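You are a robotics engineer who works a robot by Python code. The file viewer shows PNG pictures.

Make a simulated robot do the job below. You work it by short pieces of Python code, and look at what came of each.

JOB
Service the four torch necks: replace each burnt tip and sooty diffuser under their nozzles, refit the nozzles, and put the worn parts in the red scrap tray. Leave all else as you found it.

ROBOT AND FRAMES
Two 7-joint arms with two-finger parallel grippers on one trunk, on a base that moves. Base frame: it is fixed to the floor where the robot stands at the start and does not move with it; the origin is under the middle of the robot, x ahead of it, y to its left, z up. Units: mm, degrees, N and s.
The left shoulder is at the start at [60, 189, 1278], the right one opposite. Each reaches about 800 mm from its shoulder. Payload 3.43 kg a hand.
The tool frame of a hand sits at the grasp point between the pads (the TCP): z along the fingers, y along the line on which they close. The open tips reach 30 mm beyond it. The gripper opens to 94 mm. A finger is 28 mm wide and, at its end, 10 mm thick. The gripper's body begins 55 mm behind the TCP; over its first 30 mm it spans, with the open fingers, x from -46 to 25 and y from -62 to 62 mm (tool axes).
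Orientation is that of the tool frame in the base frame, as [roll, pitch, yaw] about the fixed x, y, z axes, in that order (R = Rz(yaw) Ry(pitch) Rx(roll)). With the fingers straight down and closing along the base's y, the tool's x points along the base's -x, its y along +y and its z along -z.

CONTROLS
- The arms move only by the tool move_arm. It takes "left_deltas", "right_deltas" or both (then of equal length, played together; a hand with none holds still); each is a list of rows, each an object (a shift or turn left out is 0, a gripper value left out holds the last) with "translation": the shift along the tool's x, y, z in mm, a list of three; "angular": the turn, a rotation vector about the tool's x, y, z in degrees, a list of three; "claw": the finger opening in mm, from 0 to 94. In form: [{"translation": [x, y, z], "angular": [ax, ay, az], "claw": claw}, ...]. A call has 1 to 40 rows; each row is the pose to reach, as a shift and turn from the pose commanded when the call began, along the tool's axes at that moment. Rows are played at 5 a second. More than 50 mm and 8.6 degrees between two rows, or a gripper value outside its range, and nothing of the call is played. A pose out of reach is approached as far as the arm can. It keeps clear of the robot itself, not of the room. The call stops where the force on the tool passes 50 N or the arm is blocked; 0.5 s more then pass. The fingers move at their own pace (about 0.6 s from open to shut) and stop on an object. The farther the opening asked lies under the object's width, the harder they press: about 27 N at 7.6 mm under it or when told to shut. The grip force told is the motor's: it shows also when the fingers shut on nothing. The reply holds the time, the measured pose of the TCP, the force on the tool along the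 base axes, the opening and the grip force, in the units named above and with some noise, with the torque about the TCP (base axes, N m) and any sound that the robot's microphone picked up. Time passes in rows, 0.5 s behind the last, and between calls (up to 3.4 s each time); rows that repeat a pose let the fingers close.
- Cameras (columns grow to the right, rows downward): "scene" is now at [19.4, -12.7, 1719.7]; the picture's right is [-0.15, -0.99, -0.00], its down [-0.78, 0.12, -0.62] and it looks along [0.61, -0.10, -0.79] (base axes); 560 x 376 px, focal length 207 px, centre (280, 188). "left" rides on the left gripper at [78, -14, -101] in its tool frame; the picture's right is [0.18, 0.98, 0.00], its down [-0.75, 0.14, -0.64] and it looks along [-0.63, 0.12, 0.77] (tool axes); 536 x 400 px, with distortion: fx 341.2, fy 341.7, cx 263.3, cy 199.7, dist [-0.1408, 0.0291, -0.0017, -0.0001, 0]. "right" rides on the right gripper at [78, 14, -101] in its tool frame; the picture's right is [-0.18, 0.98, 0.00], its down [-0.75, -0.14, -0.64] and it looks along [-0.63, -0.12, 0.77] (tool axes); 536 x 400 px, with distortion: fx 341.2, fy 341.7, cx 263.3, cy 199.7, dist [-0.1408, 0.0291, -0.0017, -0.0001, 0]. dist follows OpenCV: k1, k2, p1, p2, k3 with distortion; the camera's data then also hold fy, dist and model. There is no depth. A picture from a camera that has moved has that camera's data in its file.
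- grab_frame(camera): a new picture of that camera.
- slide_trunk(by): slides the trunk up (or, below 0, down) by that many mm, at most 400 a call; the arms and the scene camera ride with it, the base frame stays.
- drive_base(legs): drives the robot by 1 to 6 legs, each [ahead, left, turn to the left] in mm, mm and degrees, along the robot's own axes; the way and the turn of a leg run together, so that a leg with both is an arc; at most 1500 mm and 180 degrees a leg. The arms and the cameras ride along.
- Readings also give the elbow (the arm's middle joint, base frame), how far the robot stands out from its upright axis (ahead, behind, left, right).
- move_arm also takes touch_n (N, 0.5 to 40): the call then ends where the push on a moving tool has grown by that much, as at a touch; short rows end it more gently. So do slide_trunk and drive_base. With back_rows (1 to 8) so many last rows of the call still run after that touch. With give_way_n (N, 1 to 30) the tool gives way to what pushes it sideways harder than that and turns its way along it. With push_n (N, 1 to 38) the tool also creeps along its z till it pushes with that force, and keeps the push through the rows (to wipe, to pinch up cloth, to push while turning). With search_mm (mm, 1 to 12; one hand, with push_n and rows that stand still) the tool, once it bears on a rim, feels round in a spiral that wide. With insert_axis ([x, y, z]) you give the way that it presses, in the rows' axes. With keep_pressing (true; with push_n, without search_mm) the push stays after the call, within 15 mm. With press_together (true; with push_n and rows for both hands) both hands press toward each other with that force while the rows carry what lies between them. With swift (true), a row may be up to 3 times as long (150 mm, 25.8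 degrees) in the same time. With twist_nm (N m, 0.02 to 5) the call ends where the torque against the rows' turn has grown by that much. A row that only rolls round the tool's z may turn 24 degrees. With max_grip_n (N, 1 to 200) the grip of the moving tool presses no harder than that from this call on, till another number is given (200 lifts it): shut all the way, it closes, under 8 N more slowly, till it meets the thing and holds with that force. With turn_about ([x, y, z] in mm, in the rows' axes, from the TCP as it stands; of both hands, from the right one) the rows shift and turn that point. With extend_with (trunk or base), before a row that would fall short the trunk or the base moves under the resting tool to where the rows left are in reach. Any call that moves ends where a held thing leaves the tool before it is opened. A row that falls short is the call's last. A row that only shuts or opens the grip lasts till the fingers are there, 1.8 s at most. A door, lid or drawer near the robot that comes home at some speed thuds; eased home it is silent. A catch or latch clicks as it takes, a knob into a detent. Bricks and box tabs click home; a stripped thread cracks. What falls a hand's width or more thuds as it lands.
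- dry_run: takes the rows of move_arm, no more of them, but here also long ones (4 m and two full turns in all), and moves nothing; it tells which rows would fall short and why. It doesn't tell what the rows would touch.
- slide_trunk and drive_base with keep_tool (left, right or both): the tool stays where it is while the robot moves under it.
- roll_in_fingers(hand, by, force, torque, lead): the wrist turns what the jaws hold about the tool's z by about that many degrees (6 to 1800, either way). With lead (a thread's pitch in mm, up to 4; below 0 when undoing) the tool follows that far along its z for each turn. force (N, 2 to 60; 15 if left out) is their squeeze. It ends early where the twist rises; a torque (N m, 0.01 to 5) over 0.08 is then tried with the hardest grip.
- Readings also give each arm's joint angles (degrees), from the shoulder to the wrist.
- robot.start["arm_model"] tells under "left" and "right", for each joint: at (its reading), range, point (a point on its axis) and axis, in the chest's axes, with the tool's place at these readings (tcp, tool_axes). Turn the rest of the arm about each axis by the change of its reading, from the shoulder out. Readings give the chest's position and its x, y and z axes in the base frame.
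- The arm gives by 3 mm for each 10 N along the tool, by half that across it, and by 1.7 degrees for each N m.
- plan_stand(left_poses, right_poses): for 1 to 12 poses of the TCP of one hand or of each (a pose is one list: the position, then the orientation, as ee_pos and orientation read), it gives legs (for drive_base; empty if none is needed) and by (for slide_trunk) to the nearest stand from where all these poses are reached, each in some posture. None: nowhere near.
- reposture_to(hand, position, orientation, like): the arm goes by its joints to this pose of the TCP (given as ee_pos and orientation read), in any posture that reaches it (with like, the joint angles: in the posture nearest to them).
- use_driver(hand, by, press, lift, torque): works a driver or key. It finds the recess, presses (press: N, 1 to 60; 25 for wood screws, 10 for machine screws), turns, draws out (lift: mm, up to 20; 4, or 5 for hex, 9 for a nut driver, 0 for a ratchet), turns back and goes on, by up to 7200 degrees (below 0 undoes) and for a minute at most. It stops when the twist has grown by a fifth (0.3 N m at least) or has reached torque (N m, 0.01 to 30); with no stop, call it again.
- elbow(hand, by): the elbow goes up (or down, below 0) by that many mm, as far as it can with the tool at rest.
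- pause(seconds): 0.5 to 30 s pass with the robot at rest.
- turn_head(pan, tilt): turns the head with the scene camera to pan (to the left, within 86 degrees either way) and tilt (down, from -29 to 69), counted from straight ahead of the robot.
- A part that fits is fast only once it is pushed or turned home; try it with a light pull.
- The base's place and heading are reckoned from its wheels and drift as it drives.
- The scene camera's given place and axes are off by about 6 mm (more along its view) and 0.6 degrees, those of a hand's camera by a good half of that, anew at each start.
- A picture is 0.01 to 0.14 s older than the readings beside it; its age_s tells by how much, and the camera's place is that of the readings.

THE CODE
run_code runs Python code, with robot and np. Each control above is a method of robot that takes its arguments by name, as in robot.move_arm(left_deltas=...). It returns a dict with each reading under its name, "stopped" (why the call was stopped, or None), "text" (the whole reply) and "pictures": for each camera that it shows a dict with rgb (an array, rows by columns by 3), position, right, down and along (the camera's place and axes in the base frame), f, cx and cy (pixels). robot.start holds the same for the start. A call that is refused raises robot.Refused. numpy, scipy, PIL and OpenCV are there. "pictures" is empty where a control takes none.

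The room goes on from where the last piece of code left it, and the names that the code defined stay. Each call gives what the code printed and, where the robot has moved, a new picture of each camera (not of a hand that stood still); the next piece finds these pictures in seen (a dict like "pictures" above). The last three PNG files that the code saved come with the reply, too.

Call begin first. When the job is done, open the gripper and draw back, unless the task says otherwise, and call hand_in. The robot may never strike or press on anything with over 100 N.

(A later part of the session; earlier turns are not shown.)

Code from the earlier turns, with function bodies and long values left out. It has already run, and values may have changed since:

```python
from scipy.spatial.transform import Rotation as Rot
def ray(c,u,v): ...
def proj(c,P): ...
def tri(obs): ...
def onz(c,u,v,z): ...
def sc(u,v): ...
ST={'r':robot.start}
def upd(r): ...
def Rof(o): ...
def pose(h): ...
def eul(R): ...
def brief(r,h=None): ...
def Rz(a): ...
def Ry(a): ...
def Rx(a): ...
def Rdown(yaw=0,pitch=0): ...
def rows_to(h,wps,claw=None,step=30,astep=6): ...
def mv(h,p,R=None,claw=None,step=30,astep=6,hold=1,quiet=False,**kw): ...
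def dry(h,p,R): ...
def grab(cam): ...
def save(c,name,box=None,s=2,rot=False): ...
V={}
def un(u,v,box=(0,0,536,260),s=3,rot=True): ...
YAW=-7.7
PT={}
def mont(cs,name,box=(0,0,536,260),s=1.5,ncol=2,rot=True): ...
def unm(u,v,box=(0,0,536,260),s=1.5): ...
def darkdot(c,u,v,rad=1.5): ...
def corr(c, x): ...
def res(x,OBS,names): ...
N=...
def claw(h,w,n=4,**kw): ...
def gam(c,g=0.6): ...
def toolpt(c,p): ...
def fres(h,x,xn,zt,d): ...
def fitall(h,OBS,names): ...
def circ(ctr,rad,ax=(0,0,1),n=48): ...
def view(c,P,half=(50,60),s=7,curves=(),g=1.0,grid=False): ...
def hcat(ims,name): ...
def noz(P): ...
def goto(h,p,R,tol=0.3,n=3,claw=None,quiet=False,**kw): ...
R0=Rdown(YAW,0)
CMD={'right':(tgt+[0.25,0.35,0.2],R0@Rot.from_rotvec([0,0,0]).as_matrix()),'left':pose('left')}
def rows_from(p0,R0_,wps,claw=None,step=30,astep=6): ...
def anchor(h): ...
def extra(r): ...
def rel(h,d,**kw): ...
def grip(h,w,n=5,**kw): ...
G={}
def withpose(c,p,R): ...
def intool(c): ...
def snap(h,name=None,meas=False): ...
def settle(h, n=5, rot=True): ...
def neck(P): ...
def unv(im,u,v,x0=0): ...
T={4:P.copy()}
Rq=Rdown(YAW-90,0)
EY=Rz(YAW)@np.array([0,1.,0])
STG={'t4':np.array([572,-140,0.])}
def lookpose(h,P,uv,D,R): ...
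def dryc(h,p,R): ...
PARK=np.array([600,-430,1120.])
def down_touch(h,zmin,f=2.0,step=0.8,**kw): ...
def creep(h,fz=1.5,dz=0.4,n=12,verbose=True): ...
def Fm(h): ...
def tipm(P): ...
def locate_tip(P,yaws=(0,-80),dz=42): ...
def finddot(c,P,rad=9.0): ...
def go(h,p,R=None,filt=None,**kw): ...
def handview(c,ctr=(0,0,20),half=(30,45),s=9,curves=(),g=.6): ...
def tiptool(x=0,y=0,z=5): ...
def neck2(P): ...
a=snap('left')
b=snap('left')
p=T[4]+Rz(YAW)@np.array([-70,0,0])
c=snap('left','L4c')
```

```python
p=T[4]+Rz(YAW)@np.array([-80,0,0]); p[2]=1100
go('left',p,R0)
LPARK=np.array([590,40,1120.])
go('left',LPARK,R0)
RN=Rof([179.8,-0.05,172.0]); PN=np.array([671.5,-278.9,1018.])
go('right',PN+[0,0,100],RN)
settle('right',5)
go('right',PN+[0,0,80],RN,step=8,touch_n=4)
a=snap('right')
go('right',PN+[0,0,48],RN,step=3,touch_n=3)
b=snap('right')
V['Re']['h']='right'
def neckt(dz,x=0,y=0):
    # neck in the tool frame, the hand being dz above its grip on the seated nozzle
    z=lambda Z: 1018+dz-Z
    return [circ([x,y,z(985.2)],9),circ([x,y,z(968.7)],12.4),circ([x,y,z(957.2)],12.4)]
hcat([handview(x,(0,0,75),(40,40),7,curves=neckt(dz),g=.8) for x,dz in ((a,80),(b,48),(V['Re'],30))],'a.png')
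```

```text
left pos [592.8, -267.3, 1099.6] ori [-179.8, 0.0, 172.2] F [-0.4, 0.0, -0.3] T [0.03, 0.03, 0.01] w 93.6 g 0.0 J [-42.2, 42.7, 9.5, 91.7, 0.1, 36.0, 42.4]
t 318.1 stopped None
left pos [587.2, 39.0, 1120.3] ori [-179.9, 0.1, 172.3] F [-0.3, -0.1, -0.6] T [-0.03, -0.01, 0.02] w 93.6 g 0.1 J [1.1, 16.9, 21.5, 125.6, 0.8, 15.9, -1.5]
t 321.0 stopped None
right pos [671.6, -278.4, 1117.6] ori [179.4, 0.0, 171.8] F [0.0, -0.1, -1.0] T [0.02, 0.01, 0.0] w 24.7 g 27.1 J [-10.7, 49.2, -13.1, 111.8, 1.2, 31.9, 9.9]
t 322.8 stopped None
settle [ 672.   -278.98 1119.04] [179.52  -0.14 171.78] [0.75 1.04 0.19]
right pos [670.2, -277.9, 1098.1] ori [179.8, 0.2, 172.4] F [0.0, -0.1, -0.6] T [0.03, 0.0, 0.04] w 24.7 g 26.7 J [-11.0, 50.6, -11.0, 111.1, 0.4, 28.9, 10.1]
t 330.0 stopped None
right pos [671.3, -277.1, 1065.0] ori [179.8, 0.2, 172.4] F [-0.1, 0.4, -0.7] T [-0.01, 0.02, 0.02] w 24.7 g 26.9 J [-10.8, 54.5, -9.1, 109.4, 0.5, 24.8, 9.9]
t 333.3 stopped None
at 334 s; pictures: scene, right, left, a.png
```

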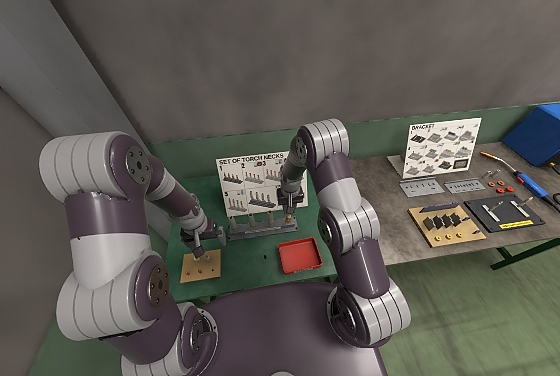

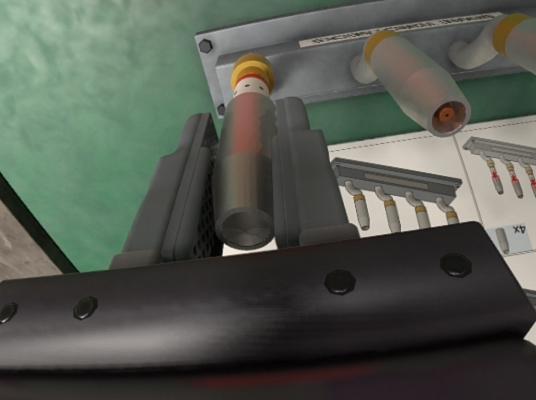

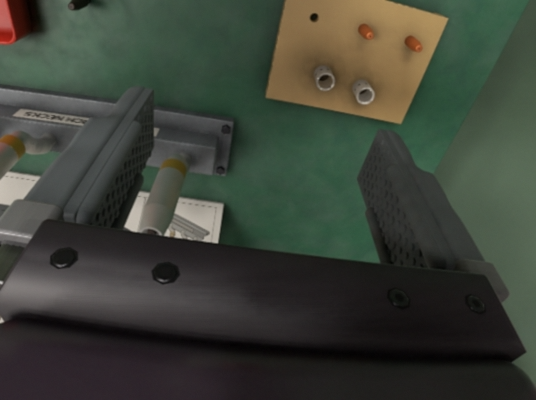

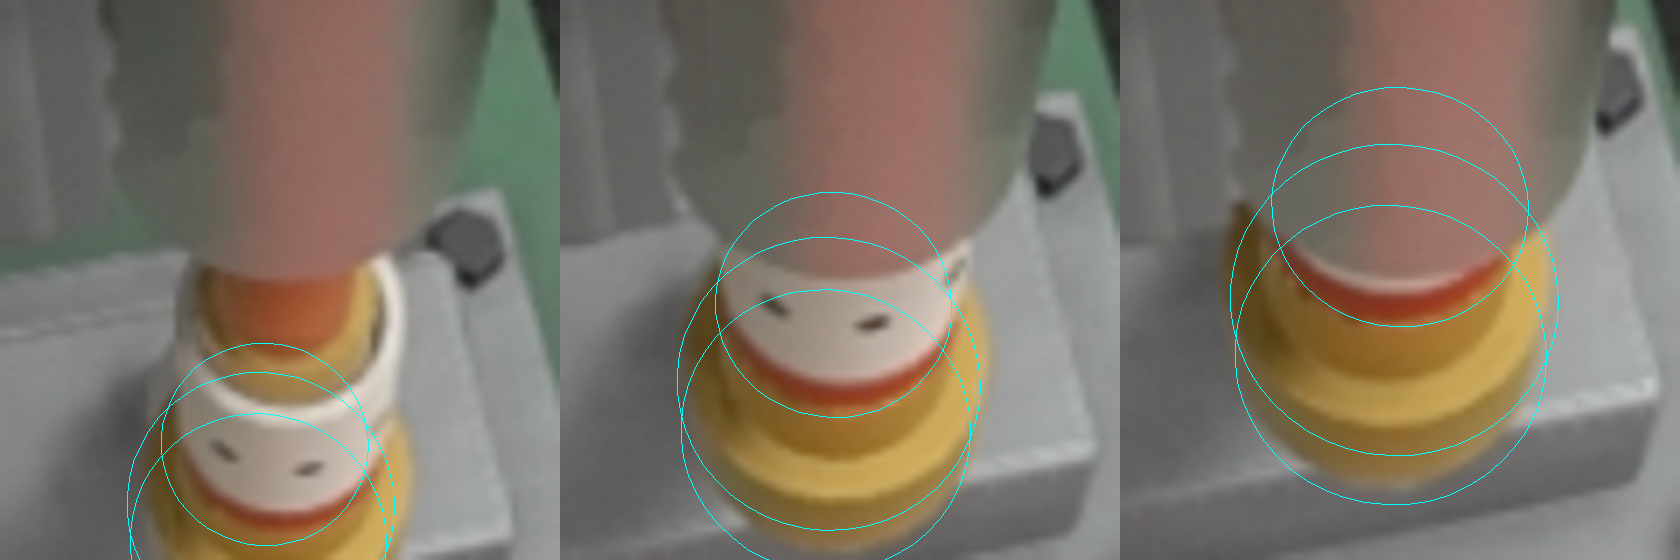

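```python
rel('right',-1.2*EY)
p=CMD['right'][0].copy()
r=down_touch('right',1030,f=3,step=1.0)
r=upd(robot.pause(seconds=0.6)); print(CMD['right'][0],Fm('right'))
b=snap('right')
hcat([handview(x,(0,0,65),(40,40),7,curves=neckt(dz),g=.8) for x,dz in ((b,CMD['right'][0][2]-1018),(V['Re'],30))],'a.png')
```

```text
right pos [670.6, -280.0, 1063.5] ori [179.8, 0.2, 172.4] F [0.4, -1.6, -1.3] T [-0.02, 0.01, 0.03] w 24.7 g 26.9 J [-10.6, 54.5, -9.1, 109.5, 0.5, 24.7, 9.7]
t 334.5 stopped None
right pos [671.6, -279.4, 1030.7] ori [179.8, 0.2, 172.4] F [0.9, 2.4, -0.9] T [0.06, -0.03, 0.0] w 24.7 g 26.6 J [-10.6, 59.0, -7.3, 106.9, 0.8, 21.1, 9.5]
t 342.1 stopped None
[ 671.34 -280.09 1030.  ] [ 0.75  1.5  -0.85]
at 343 s; pictures: scene, right, a.png
```

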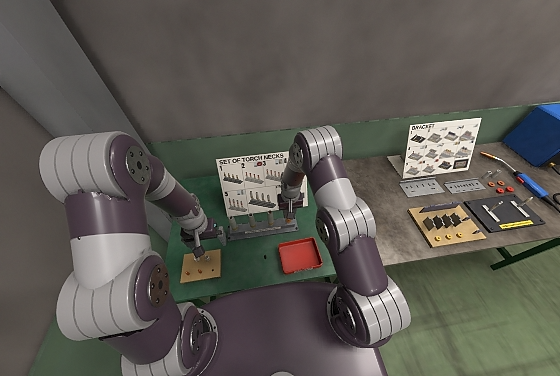

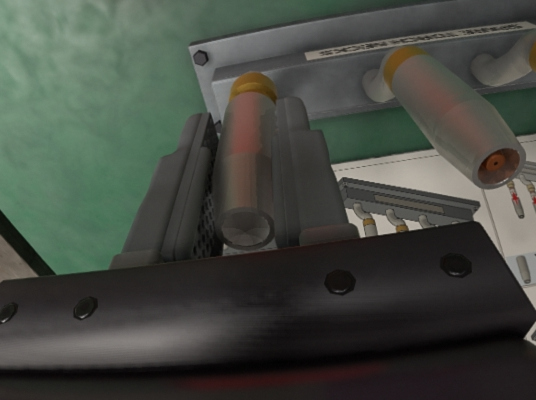

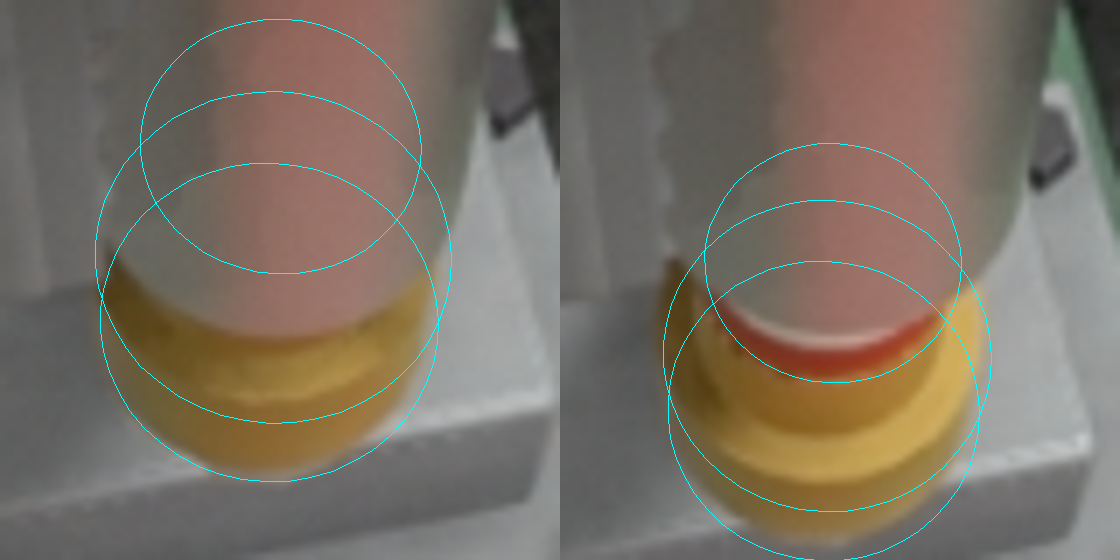

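```python
rel('right',[0.2,0.4,-5],step=1,touch_n=5)
def push_home(h,fmax=28,dz=1.2,n=20):
    for i in range(n):
        r=rel(h,[0,0,-dz],hold=3,quiet=True,filt=False)
        F=Fm(h); print(round(CMD[h][0][2],1),r[h+'_ee_pos'],F,r[h+'_wrist_torque'])
        if F[2]>fmax or r['stopped']: break
push_home('right',fmax=22)
b=snap('right')
hcat([handview(x,(0,0,20),(50,95),5,g=.8) for x in (b,dict(V['Rd'],h='right'))],'a.png')
```

```text
right pos [671.2, -279.3, 1027.6] ori [179.7, 0.4, 172.4] F [1.7, 0.9, -0.6] T [0.06, -0.06, -0.03] w 24.7 g 27.5 J [-10.7, 59.3, -7.0, 106.8, 1.0, 20.2, 9.3]
t 345.3 stopped stopped in row 8 (right hand): the force on the tool changed by as much as was asked; the commanded pose now lies on the row's line, as far along as the tool got
  >> ["stopped in row 8 (right hand): the force on the tool changed by as much as was asked; the commanded pose now lies on the row's line, as far along as the tool got"]
1026.4 [671.2, -279.3, 1027.6] [0.61 1.44 1.87] [0.09, -0.04, -0.01]
1025.2 [671.2, -279.3, 1027.1] [0.09 0.78 4.67] [0.06, -0.02, 0.03]
1024.0 [671.2, -280.3, 1024.8] [-0.09  0.86  3.31] [0.07, 0.0, -0.01]
1022.8 [671.2, -280.3, 1024.6] [-0.07  0.94  4.7 ] [0.03, 0.02, 0.02]
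1021.6 [672.5, -277.0, 1022.9] [-0.64  1.04  7.5 ] [0.05, -0.01, -0.01]
1020.4 [672.5, -277.0, 1022.6] [-0.93  1.19  9.16] [0.08, 0.02, 0.01]
  !! off command by [-0.5 -0.4  4.3]
1019.2 [670.7, -279.7, 1023.5] [ 0.1   1.59 10.85] [0.1, -0.01, -0.03]
  !! off command by [-0.3 -0.3  5.4]
1018.0 [670.9, -279.6, 1023.4] [-1.4   0.84 11.93] [0.04, 0.03, -0.03]
  !! off command by [0.3 0.5 4.3]
1016.8 [671.5, -278.8, 1021.1] [-0.65  0.16 13.93] [0.02, 0.05, 0.0]
  >> ['heard: snap']
  !! off command by [1.1 0.2 4.2]
1015.6 [672.3, -279.1, 1019.8] [-0.8   0.56 10.49] [0.03, 0.06, -0.02]
  !! off command by [0.2 1.5 4.2]
1014.4 [671.4, -277.8, 1018.6] [-1.5  -0.88 12.38] [-0.05, 0.09, 0.0]
  !! off command by [0.3 1.4 5.4]
1013.2 [671.5, -277.9, 1018.6] [-1.5   0.67 14.91] [-0.08, 0.15, 0.02]
  !! off command by [0.4 1.4 6.5]
1012.0 [671.6, -277.9, 1018.5] [-1.16  0.59 17.05] [-0.03, 0.14, 0.0]
  !! off command by [0.4 1.7 7.3]
1010.8 [671.6, -277.6, 1018.1] [-0.94  0.47 18.34] [-0.09, 0.05, 0.0]
  !! off command by [0.4 1.3 6.5]
1009.6 [671.6, -278.0, 1016.1] [-2.16  0.49 17.97] [-0.12, 0.02, 0.0]
  !! off command by [0.4 1.4 7.7]
1008.4 [671.6, -277.9, 1016.1] [-0.2   0.26 19.15] [-0.14, 0.07, 0.0]
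  !! off command by [1.9 1.4 7.6]
1007.2 [673.1, -277.9, 1014.8] [-2.11  1.   17.93] [-0.12, 0.06, 0.02]
  !! off command by [0.7 1.2 8. ]
1006.0 [671.9, -278.1, 1014.0] [-0.7   0.32 19.25] [-0.1, 0.02, 0.02]
  !! off command by [0.8 0.6 8.2]
1004.8 [672.0, -278.7, 1013.0] [-0.94 -2.02 19.15] [-0.15, 0.0, -0.02]
  !! off command by [0.8 0.6 9.3]
1003.6 [672.0, -278.7, 1012.9] [-1.19 -3.34 21.59] [-0.14, -0.01, -0.02]
at 364 s; pictures: scene, right, a.png
```

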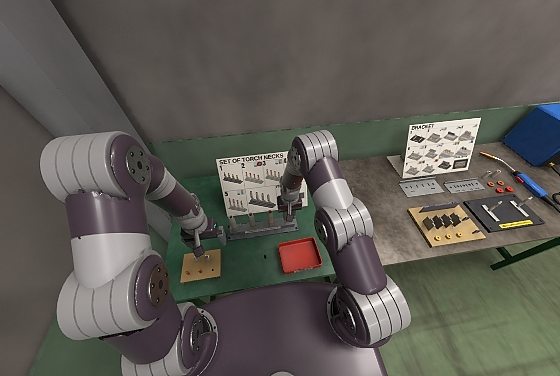

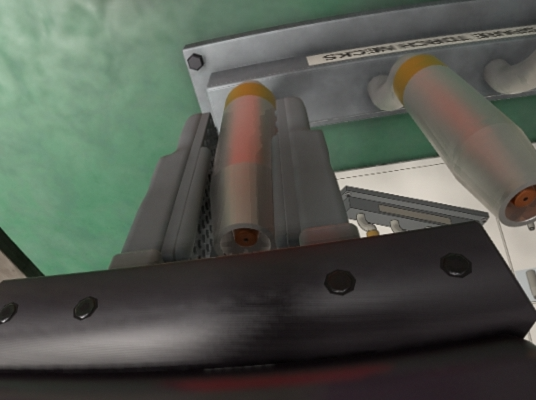

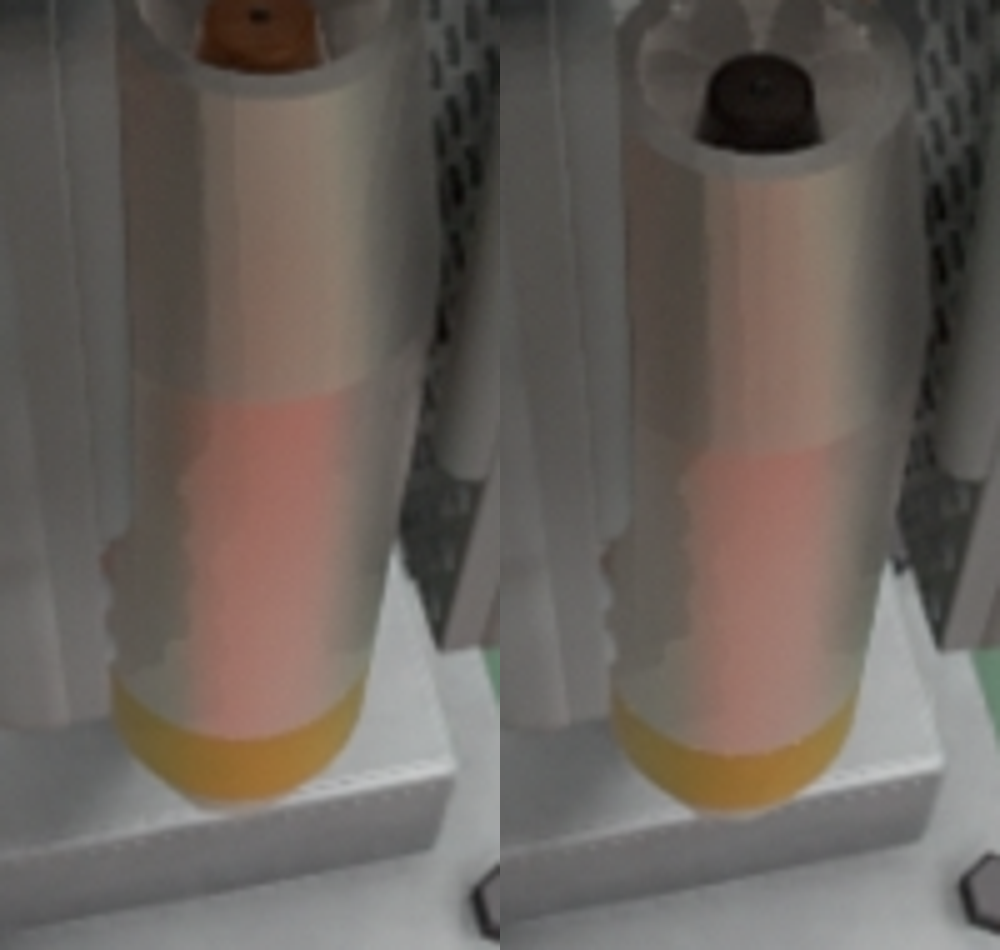

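```python
rel('right',[0,0,7],step=2,hold=4,filt=False); print(Fm('right'))
for i in range(4):
    rel('right',[0,0,1.0],hold=4,filt=False,quiet=True); print(CMD['right'][0],Fm('right'))
    if Fm('right')[2]<-4: break
rel('right',[0,0,-2.0],hold=4,filt=False,quiet=True); print(Fm('right'))
grip('right',46,n=4)
rel('right',[0,0,75],step=12)
a=snap('right')
go('right',N[3]+[0,0,45],R0)
settle('right',3)
go('right',N[3]+[0,0,45],R0)
b=snap('right')
hcat([view(a,N[4]-[0,0,30],(45,60),6,noz(N[4])),view(b,N[3]-[0,0,30],(45,60),6,noz(N[3]))],'a.png')
```

```text
right pos [672.1, -278.7, 1012.9] ori [179.9, 0.9, 172.6] F [1.8, -1.5, 3.6] T [-0.19, -0.11, -0.03] w 24.7 g 26.7 J [-10.9, 61.2, -6.2, 105.2, -0.1, 18.7, 10.5]
t 365.4 stopped None
[ 0.99 -1.57  4.5 ]
[ 671.2 -279.3 1011.6] [1.81 0.48 4.49]
[ 671.2 -279.3 1012.6] [ 2.51 -1.06  0.16]
[ 671.2 -279.3 1013.6] [ 3.37 -1.42 -2.83]
[ 671.2 -279.3 1014.6] [ 3.25 -1.32 -5.23]
[ 3.45  0.5  -0.34]
right pos [671.2, -279.8, 1012.6] ori [179.7, 0.7, 172.5] F [-0.1, -0.4, 0.1] T [0.03, 0.02, 0.01] w 45.5 g 0.1 J [-10.7, 61.1, -6.0, 105.4, 0.5, 18.7, 9.8]
t 372.1 stopped None
right pos [671.1, -277.6, 1087.1] ori [179.7, 0.7, 172.5] F [-0.3, -0.3, 0.0] T [-0.01, 0.0, -0.03] w 45.5 g 0.1 J [-10.9, 50.6, -7.9, 109.7, 0.4, 26.7, 10.0]
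t 374.0 stopped None
right pos [684.0, -198.3, 1086.5] ori [-180.0, 0.2, 172.5] F [-0.4, -0.4, 0.5] T [-0.01, 0.0, -0.02] w 45.5 g 0.0 J [-21.4, 53.4, -8.4, 103.2, -0.3, 31.6, 21.2]
t 375.8 stopped None
settle [ 682.7  -199.67 1086.6 ] [-179.93    0.03  172.1 ] [0.43 0.68 0.36]
right pos [682.5, -200.6, 1088.5] ori [180.0, -0.1, 172.6] F [-0.6, -0.2, 0.4] T [0.01, -0.02, -0.02] w 45.5 g 0.0 J [-21.2, 53.0, -8.1, 103.0, 0.1, 32.0, 20.4]
t 379.1 stopped None
at 380 s; pictures: scene, right, a.png
```

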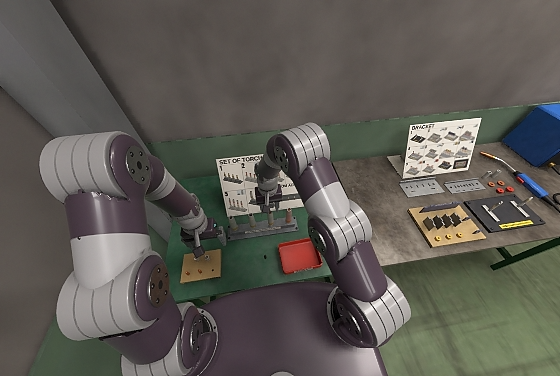

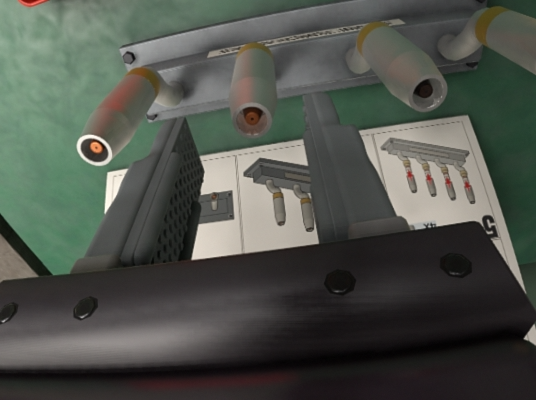

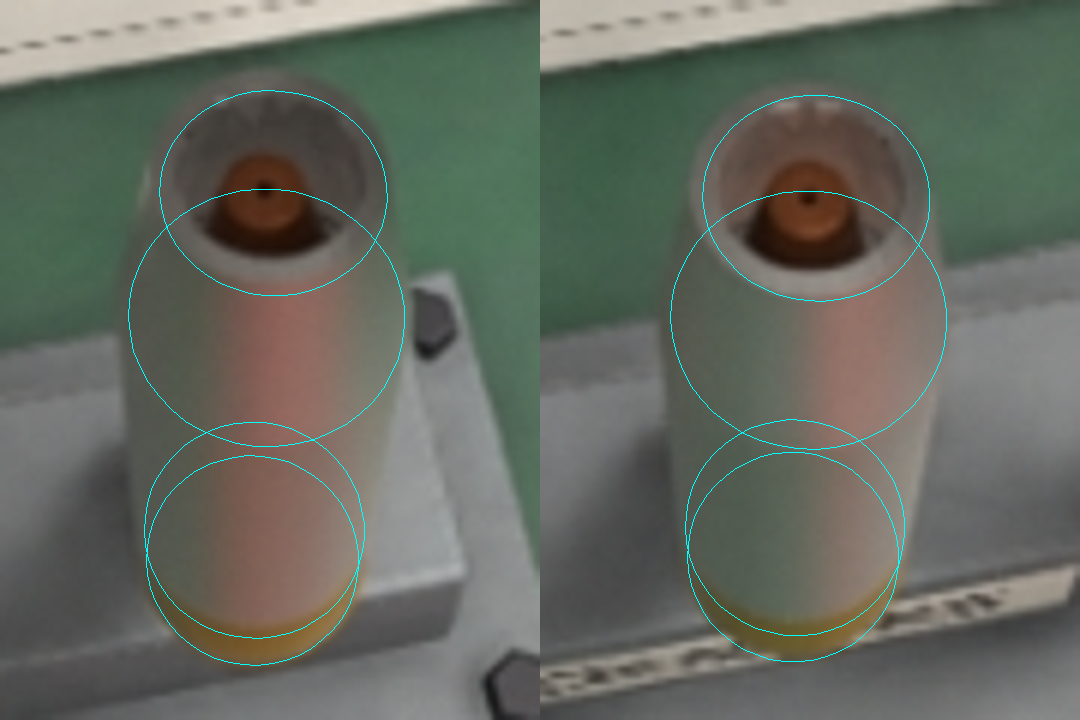

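```python
REF={}
def nozzle_off(k,P):
    h='right'
    go(h,[P[0],P[1],1088],R0,claw=44,quiet=True)
    go(h,[P[0],P[1],1018],R0,step=10,touch_n=6,filt=False)
    if ST['r']['stopped']: return False
    grip(h,0,n=7,max_grip_n=200); F=Fm(h); print('side force',F)
    if not 22<ST['r'][h+'_width']<27: return False
    REF[k,0]=snap(h); G[k]=dict(cmd=CMD[h]); ms=[]
    popped=False
    for i in range(10):
        r=rel(h,[0,0,2.0],step=1.0,hold=3,filt=False,quiet=True); print(round(CMD[h][0][2],1),r[h+'_ee_pos'],Fm(h))
        if 'pop' in r['text']: popped=True
        if popped and Fm(h)[2]>-3: break
        if r['stopped'] or Fm(h)[2]<-25: return False
    if not popped: print('no pop'); return False
    for z in (1048,1066,1098):
        r=go(h,[CMD[h][0][0],CMD[h][0][1],z],None,step=4,touch_n=6,filt=False)
        if r['stopped']: return False
        REF[k,z-1018]=snap(h); ms.append(pose(h))
    G[k]['meas']=(np.mean([m[0] for m in ms],0),Rot.from_matrix([m[1] for m in ms]).mean().as_matrix())
    rel(h,[0,0,25],step=8,filt=False)
    return True
N[3]=N[3]+[0.3,0.6,0]
ok=nozzle_off(3,N[3]); print(ok)
hcat([handview(REF[3,dz],(0,0,60),(45,60),6,g=.8) for dz in (0,48,80) if (3,dz) in REF],'a.png')
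```

```text
right pos [682.2, -199.6, 1018.2] ori [-180.0, 0.2, 172.7] F [0.2, 0.1, 0.0] T [-0.02, 0.05, 0.0] w 43.7 g 0.1 J [-21.2, 61.4, -4.6, 98.5, -0.5, 24.3, 21.0]
t 383.8 stopped None
right pos [681.9, -199.1, 1018.6] ori [179.9, 0.1, 172.7] F [0.4, 2.8, -0.5] T [0.15, -0.05, 0.05] w 24.7 g 27.0 J [-21.2, 61.4, -4.6, 98.5, -0.2, 24.4, 20.7]
t 385.6 stopped None
side force [0.3  2.09 0.1 ]
1020.0 [681.9, -199.1, 1018.6] [ 0.55  1.37 -5.54]
1022.0 [682.0, -199.0, 1018.7] [  0.21   1.44 -12.3 ]
1024.0 [681.5, -199.8, 1020.3] [ -0.92  -0.46 -13.07]
  >> ['heard: pop']
1026.0 [683.2, -198.5, 1027.0] [-1.99  0.08 -3.23]
1028.0 [682.5, -199.8, 1028.7] [-0.46  0.5  -1.62]
right pos [683.7, -199.3, 1049.5] ori [-179.8, 0.2, 172.8] F [-0.1, -0.4, -1.0] T [-0.02, 0.03, 0.02] w 24.7 g 26.9 J [-21.3, 57.3, -5.3, 100.3, -0.4, 27.5, 21.1]
t 393.2 stopped None
right pos [682.8, -198.3, 1067.5] ori [-179.9, 0.3, 172.8] F [0.5, -0.5, -2.0] T [0.0, -0.02, 0.0] w 24.7 g 26.9 J [-21.4, 54.9, -5.7, 101.2, -0.4, 29.4, 21.1]
t 395.4 stopped None
right pos [682.1, -199.3, 1098.9] ori [-179.9, 0.1, 172.6] F [-0.3, 0.5, -1.1] T [0.02, -0.03, -0.02] w 24.7 g 27.3 J [-21.3, 50.8, -6.6, 102.6, -0.4, 32.9, 21.0]
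t 398.1 stopped None
right pos [683.9, -199.6, 1124.3] ori [-179.9, 0.2, 172.7] F [-0.6, -0.2, -1.6] T [-0.02, 0.02, 0.03] w 24.7 g 27.2 J [-21.2, 47.9, -7.5, 102.9, -0.4, 36.4, 20.8]
t 400.1 stopped None
True
at 400 s; pictures: scene, right, a.png
```

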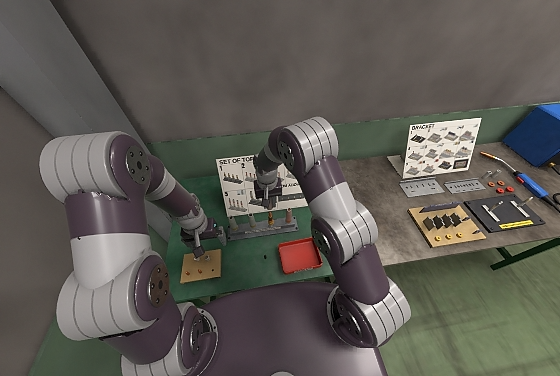

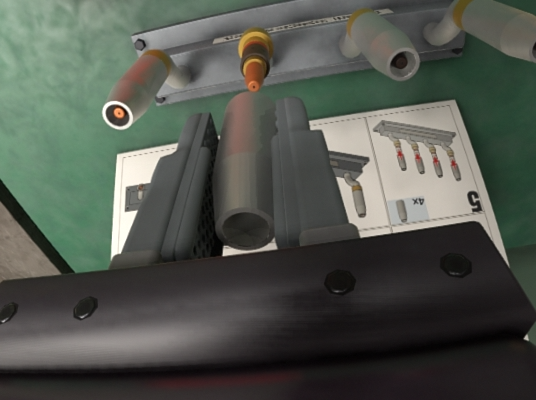

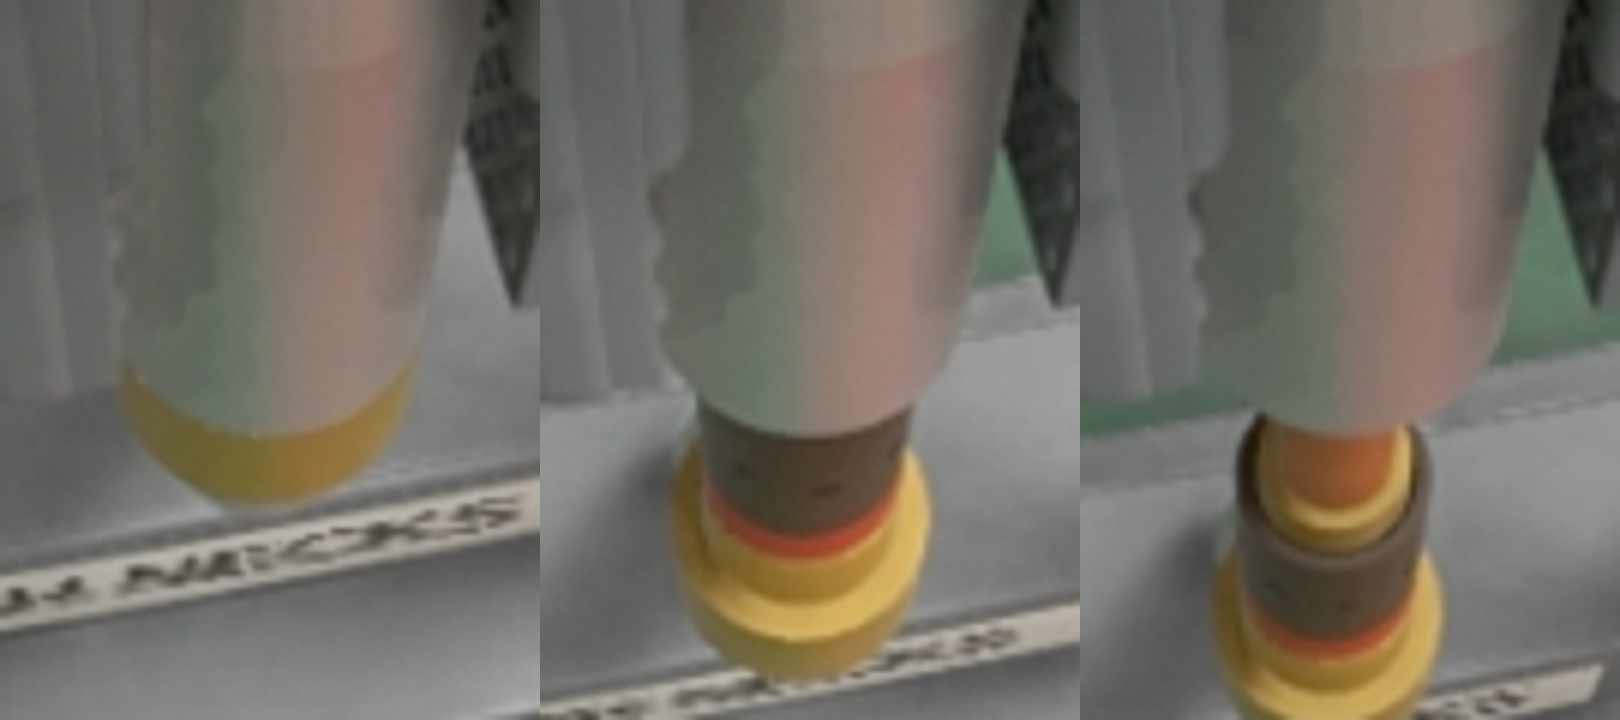

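```python
go('right',PARK,R0)
T[3]=T[4]+80*EY
go('left',T[3]+[-30,0,65],R0,claw=36)
go('left',T[3]+[0,0,50],R0)
settle('left',4)
def locate_tip(P,yaws=(0,-85),dz=42):
    obs=[];cs=[]
    for yw in yaws:
        go('left',P+[0,0,dz],Rdown(YAW+yw,0),astep=8,quiet=True,filt=False)
        c=snap('left'); obs.append((c,*finddot(c,P))); cs.append(c)
    Q,e=tri(obs); print('tip',Q,e)
    return Q,cs
Q,cs=locate_tip(T[3],yaws=(-85,0))
hcat([view(c,Q-[0,0,35],(28,48),10,neck(Q)+neck2(Q)[-2:],g=.7) for c in cs],'a.png')
```

```text
right pos [601.1, -430.3, 1121.2] ori [-179.9, 0.2, 172.7] F [0.8, -0.2, 0.0] T [0.01, 0.0, -0.03] w 24.7 g 26.8 J [12.8, 37.2, -0.5, 117.9, -0.1, 25.1, -13.3]
t 402.5 stopped None
left pos [651.9, -198.8, 1105.2] ori [-179.9, 0.0, 172.4] F [0.0, -0.4, 0.5] T [0.0, 0.01, -0.01] w 35.8 g 0.0 J [-30.3, 40.9, 12.1, 91.2, 0.3, 35.8, 30.5]
t 405.2 stopped None
left pos [683.0, -199.3, 1090.4] ori [-180.0, -0.1, 172.2] F [0.1, 0.1, 0.1] T [0.01, 0.0, 0.0] w 35.8 g 0.0 J [-28.0, 46.7, 10.7, 84.6, 0.3, 38.1, 28.1]
t 406.1 stopped None
settle [ 684.62 -200.   1090.85] [-179.82   -0.05  172.28] [0.13 0.37 0.67]
tip [ 684.36 -198.79 1040.37] [0.0, 0.0]
at 416 s; pictures: scene, right, left, a.png
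```

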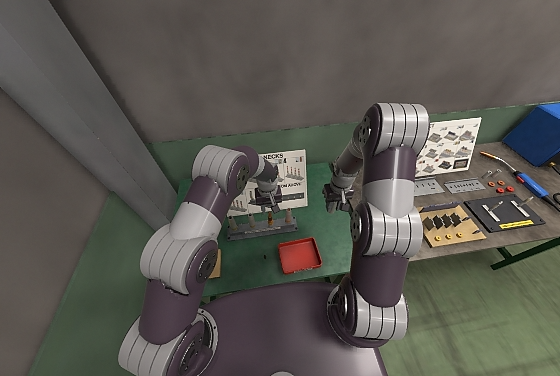

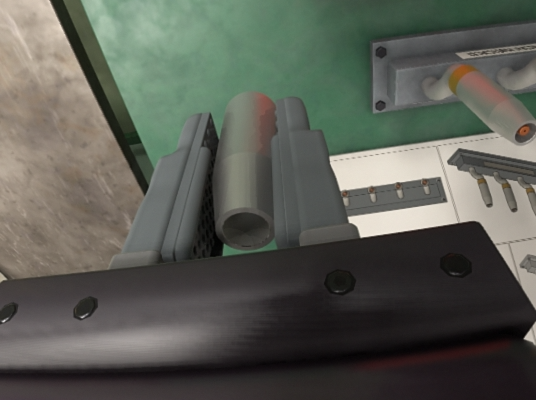

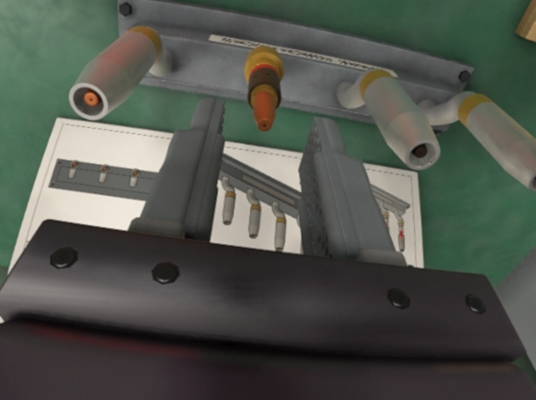

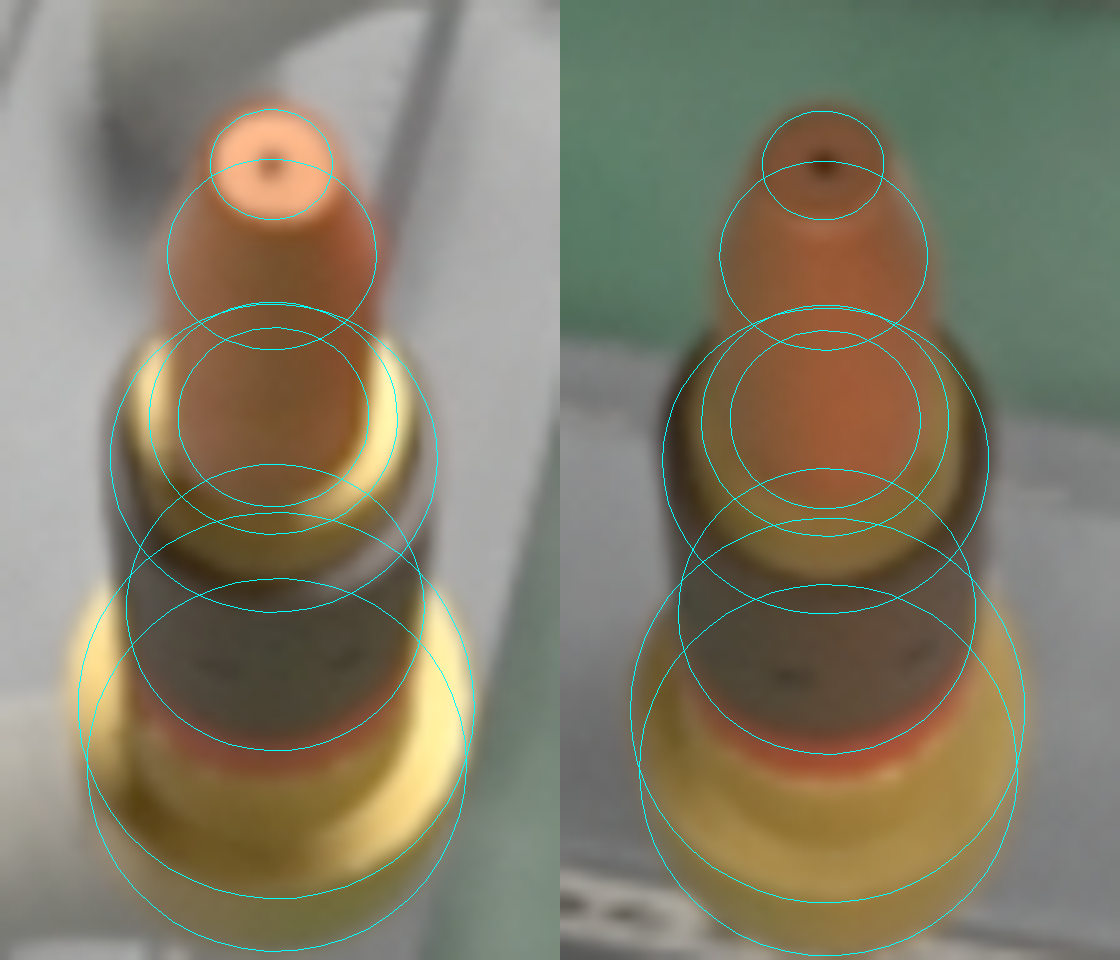

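```python
T[3]=Q+[0.2,0,0]
def diff_off(k):
    h='left'; P=T[k]
    go(h,P+[0,0,42],R0,claw=34,quiet=True,filt=False)
    r=go(h,P+[0,0,-19],R0,step=5,touch_n=5,filt=False)
    if r['stopped']: return False
    grip(h,0,n=8,max_grip_n=14); print('side force',Fm(h))
    if not 14<ST['r'][h+'_width']<21: return False
    REF['d',k,0]=snap(h)
    for dz in (3,10,31,60):
        r=go(h,P+[0,0,-19+dz],R0,step=2,touch_n=5,filt=False)
        if r['stopped']: return False
        REF['d',k,dz]=snap(h)
    rel(h,[0,0,20],filt=False)
    return True
ok=diff_off(3); print(ok)
hcat([handview(REF['d',3,dz],(0,0,35),(35,65),6,g=.7) for dz in (0,10,31,60) if ('d',3,dz) in REF],'a.png')
```

```text
left pos [683.7, -200.4, 1021.9] ori [179.9, -0.2, 172.3] F [0.0, 0.0, -0.1] T [0.0, -0.02, 0.0] w 33.7 g 0.0 J [-28.0, 54.4, 15.2, 77.9, 0.0, 32.6, 28.3]
t 420.3 stopped None
left pos [683.4, -200.4, 1022.0] ori [179.8, -0.2, 172.4] F [-1.0, -0.5, 0.2] T [0.0, -0.01, 0.02] w 17.5 g 13.2 J [-28.1, 54.3, 15.3, 78.0, -0.4, 32.4, 28.8]
t 422.9 stopped None
side force [ 0.01  0.07 -0.05]
left pos [685.4, -199.2, 1025.2] ori [179.8, -0.2, 172.4] F [-0.4, -0.5, -0.5] T [-0.03, -0.01, -0.03] w 17.5 g 13.5 J [-28.1, 53.9, 15.3, 78.3, -0.4, 32.6, 28.8]
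t 424.4 stopped None
left pos [684.3, -200.1, 1030.3] ori [179.9, -0.1, 172.4] F [2.0, -1.9, -0.8] T [-0.02, -0.07, -0.02] w 17.5 g 12.6 J [-28.1, 52.8, 15.3, 79.1, -0.4, 32.8, 28.9]
t 426.3 stopped None
left pos [684.8, -199.4, 1052.0] ori [179.8, -0.2, 172.4] F [0.8, 0.1, -0.2] T [-0.02, -0.01, 0.0] w 17.5 g 13.0 J [-28.1, 50.1, 14.7, 80.3, -0.4, 34.9, 28.8]
t 429.6 stopped None
left pos [684.1, -199.3, 1081.3] ori [179.8, -0.2, 172.4] F [-0.1, -0.2, -0.2] T [0.02, 0.01, -0.01] w 17.5 g 13.1 J [-28.1, 46.4, 13.9, 81.9, -0.4, 37.8, 28.8]
t 433.8 stopped None
left pos [683.5, -198.7, 1100.6] ori [179.8, -0.2, 172.4] F [0.0, -0.1, 0.5] T [0.0, 0.02, 0.02] w 17.5 g 12.6 J [-28.2, 44.0, 13.3, 83.0, -0.3, 39.8, 28.8]
t 435.2 stopped None
True
at 435 s; pictures: scene, left, a.png
```

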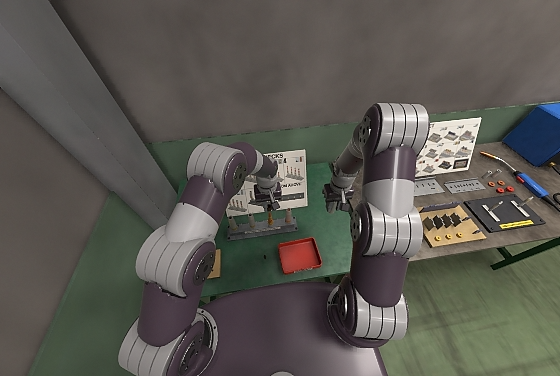

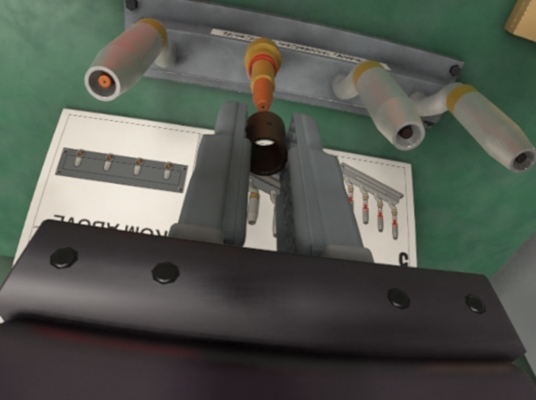

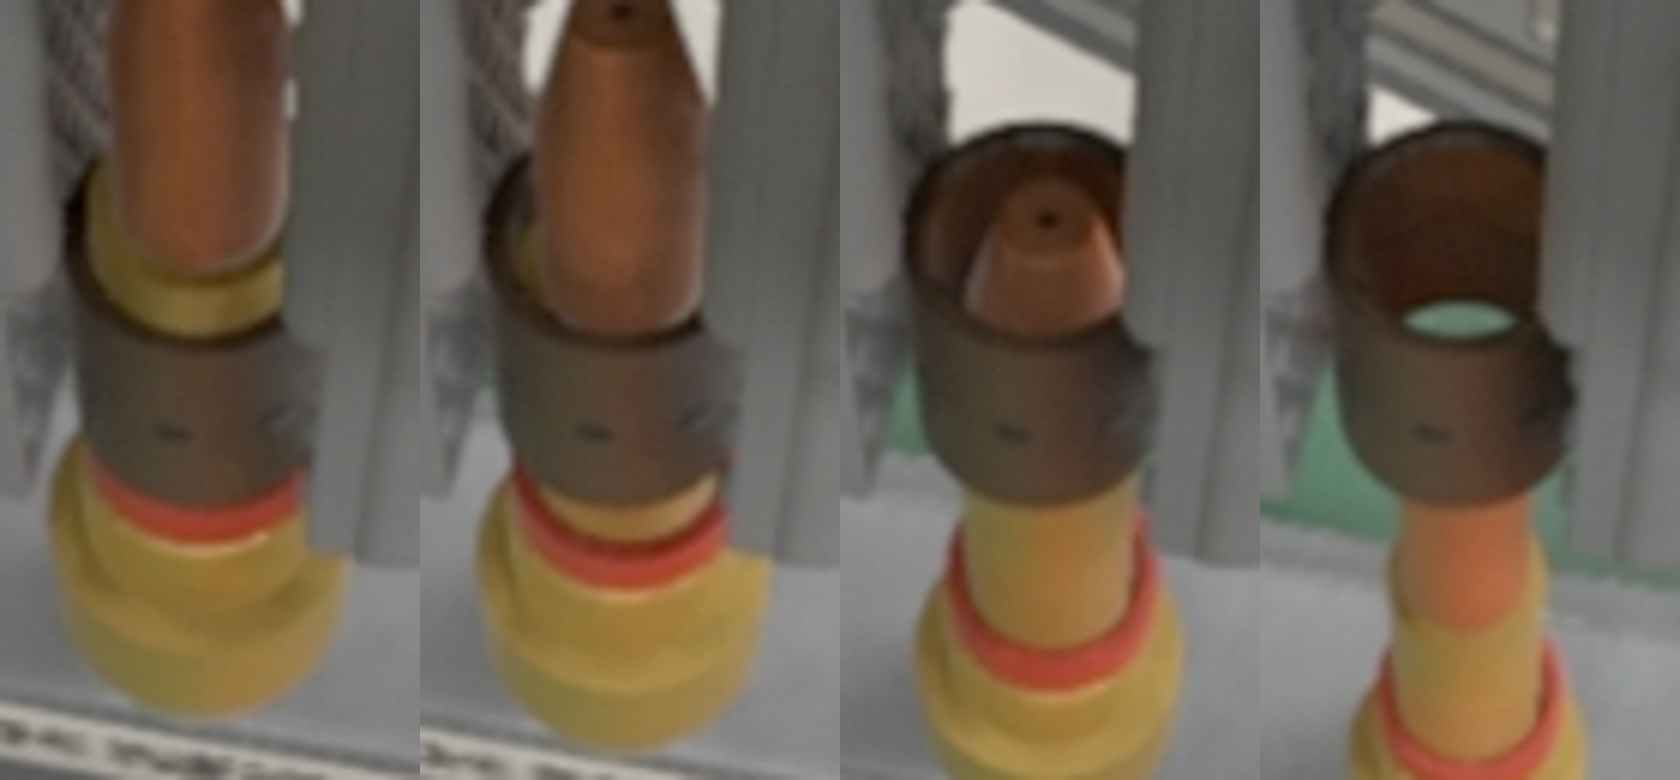

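```python
def stage(name,xy,zexp,wopen):
    h='left'
    go(h,[xy[0],xy[1],1100],R0,quiet=True)
    go(h,[xy[0],xy[1],960],R0,quiet=True)
    r=go(h,[xy[0],xy[1],zexp+8],R0,step=8,touch_n=4,quiet=True,filt=False)
    if r['stopped']: return False
    r=down_touch(h,zexp-6,f=2.0,step=0.6)
    if not r['stopped']: return False
    if not creep(h,fz=0.8,dz=0.3,n=8): return False
    STG[name]=CMD[h][0].copy(); print(STG[name],Fm(h))
    w=ST['r'][h+'_width']
    grip(h,w+5,n=4); grip(h,wopen,n=2)
    rel(h,[0,0,50],step=10,filt=False)
    V['St'+name]=snap(h)
    return True
ok=stage('d3',(579,-88),885.5,30); print(ok)
def diffm(P): return [circ(P,9),circ(P,7.1),circ(P-[0,0,22],9)]
if ok:
    D=PT['dB']+[0,0.6,0]; D[2]=891.5
    go('left',[570,20,965],R0)
    go('left',D+[0,0,60],R0,claw=34)
    cs=[]
    for yw in (-70,0):
        go('left',D+[0,0,48],Rdown(YAW+yw,0),astep=8,filt=False); cs.append(snap('left'))
    ims=[view(c,D-[0,0,8],(28,35),10,diffm(D),g=.8) for c in cs]
    hcat(ims+[view(V['Std3'],STG['d3']-[0,0,25],(60,50),5,g=.6)],'a.png')
```

```text
left pos [577.3, -89.6, 883.9] ori [179.9, 0.1, 172.3] F [-0.6, -0.5, 1.7] T [-0.02, 0.03, 0.01] w 17.5 g 13.3 J [-23.1, 61.1, 32.1, 90.4, 2.0, -3.8, 21.4]
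t 445.9 stopped stopped in row 16 (left hand): the force on the tool changed by as much as was asked; the commanded pose now lies on the row's line, as far along as the tool got
  >> ["stopped in row 16 (left hand): the force on the tool changed by as much as was asked; the commanded pose now lies on the row's line, as far along as the tool got"]
883.6 [577.3, -89.6, 883.9] [-0.2 -0.5  1.5] [-0.02, 0.0, 0.01]
[579.  -88.  883.6] [-0.11 -0.32  1.63]
left pos [577.4, -89.3, 883.7] ori [179.8, -0.1, 172.3] F [-0.9, 0.1, -0.3] T [-0.03, -0.01, 0.01] w 22.8 g 0.1 J [-23.1, 61.3, 31.9, 90.3, 2.4, -3.5, 21.0]
t 448.2 stopped None
left pos [577.3, -89.9, 884.0] ori [179.8, -0.1, 172.3] F [1.6, 0.6, 0.3] T [-0.03, -0.02, 0.0] w 29.8 g 0.0 J [-23.2, 61.3, 31.9, 90.3, 2.6, -3.3, 20.9]
t 449.0 stopped None
left pos [578.8, -88.0, 934.9] ori [179.8, -0.2, 172.3] F [-0.2, 0.8, -0.3] T [-0.03, 0.01, 0.02] w 29.8 g 0.0 J [-23.0, 52.3, 30.6, 98.7, 5.0, -1.5, 18.3]
t 450.6 stopped None
True
left pos [568.8, 19.8, 964.4] ori [179.7, -0.1, 172.3] F [-0.3, -0.3, 0.0] T [0.0, 0.0, -0.02] w 29.8 g 0.1 J [-3.7, 43.1, 35.2, 110.3, 1.0, -8.6, 3.0]
t 452.5 stopped None
left pos [636.3, 102.5, 951.8] ori [179.9, 0.0, 172.3] F [-0.6, 0.0, 0.3] T [0.02, 0.02, 0.01] w 33.7 g 0.2 J [13.0, 49.9, 28.8, 99.5, 0.0, 1.5, -12.6]
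t 454.9 stopped None
left pos [634.4, 103.9, 941.8] ori [-179.9, 0.1, 102.2] F [-0.1, 0.1, 0.4] T [0.0, -0.03, 0.0] w 33.7 g 0.1 J [13.4, 55.3, 23.0, 101.8, -32.8, -0.2, -50.3]
t 457.2 stopped None
left pos [633.6, 103.2, 939.7] ori [180.0, 0.1, 172.3] F [-0.2, 0.0, -0.2] T [-0.04, 0.0, 0.03] w 33.7 g 0.1 J [13.3, 50.8, 31.5, 96.5, 0.2, 0.9, -13.2]
t 460.2 stopped None
at 461 s; pictures: scene, left, a.png
```

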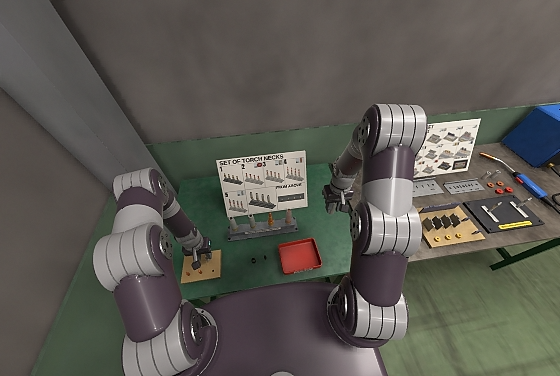

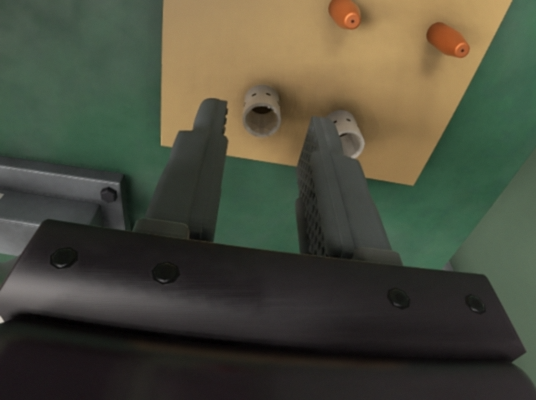

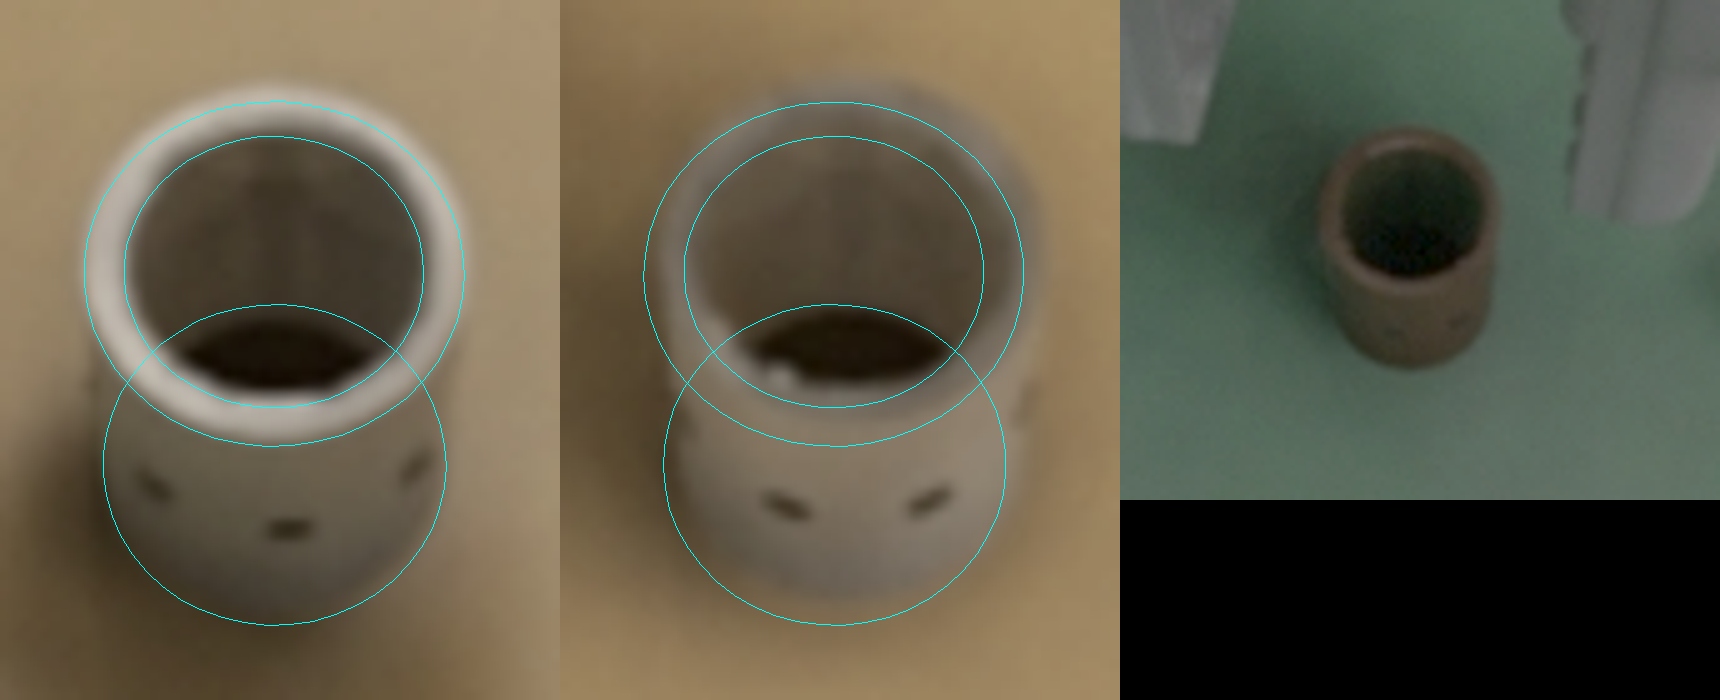

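```python
Q,e=tri([(cs[0],*unv(ims[0],275,257)),(cs[1],*unv(ims[1],851,248,560))]); print(Q,e)
Q[2]=892
Rg=Rdown(YAW-80,0)
go('left',Q+[0,0,48],Rg,astep=8,claw=30,filt=False)
go('left',Q+[0,0,12.5],Rg,step=5,touch_n=4,filt=False)
a=snap('left')
def difft(x=0,y=0,z=12.5): return [circ([x,y,z],9),circ([x,y,z],7.1),circ([x,y,z+22],9)]
hcat([handview(x,(0,0,25),(35,45),8,curves=difft(),g=.7) for x in (a,REF['d',3,60])],'a.png')
```

```text
[635.98 103.38 892.11] [0.4, 0.4]
left pos [634.0, 103.3, 941.2] ori [-179.9, 0.0, 92.2] F [-0.2, -0.7, -0.7] T [0.01, 0.01, 0.01] w 29.9 g 0.0 J [13.2, 55.0, 23.6, 101.5, -38.0, -0.1, -55.1]
t 463.1 stopped None
left pos [635.9, 103.7, 905.2] ori [-179.9, 0.0, 92.3] F [-0.6, 0.0, 0.4] T [-0.03, 0.01, 0.0] w 29.9 g 0.0 J [13.2, 57.1, 32.3, 90.7, -37.9, -0.1, -55.0]
t 465.3 stopped None
at 466 s; pictures: scene, left, a.png
```

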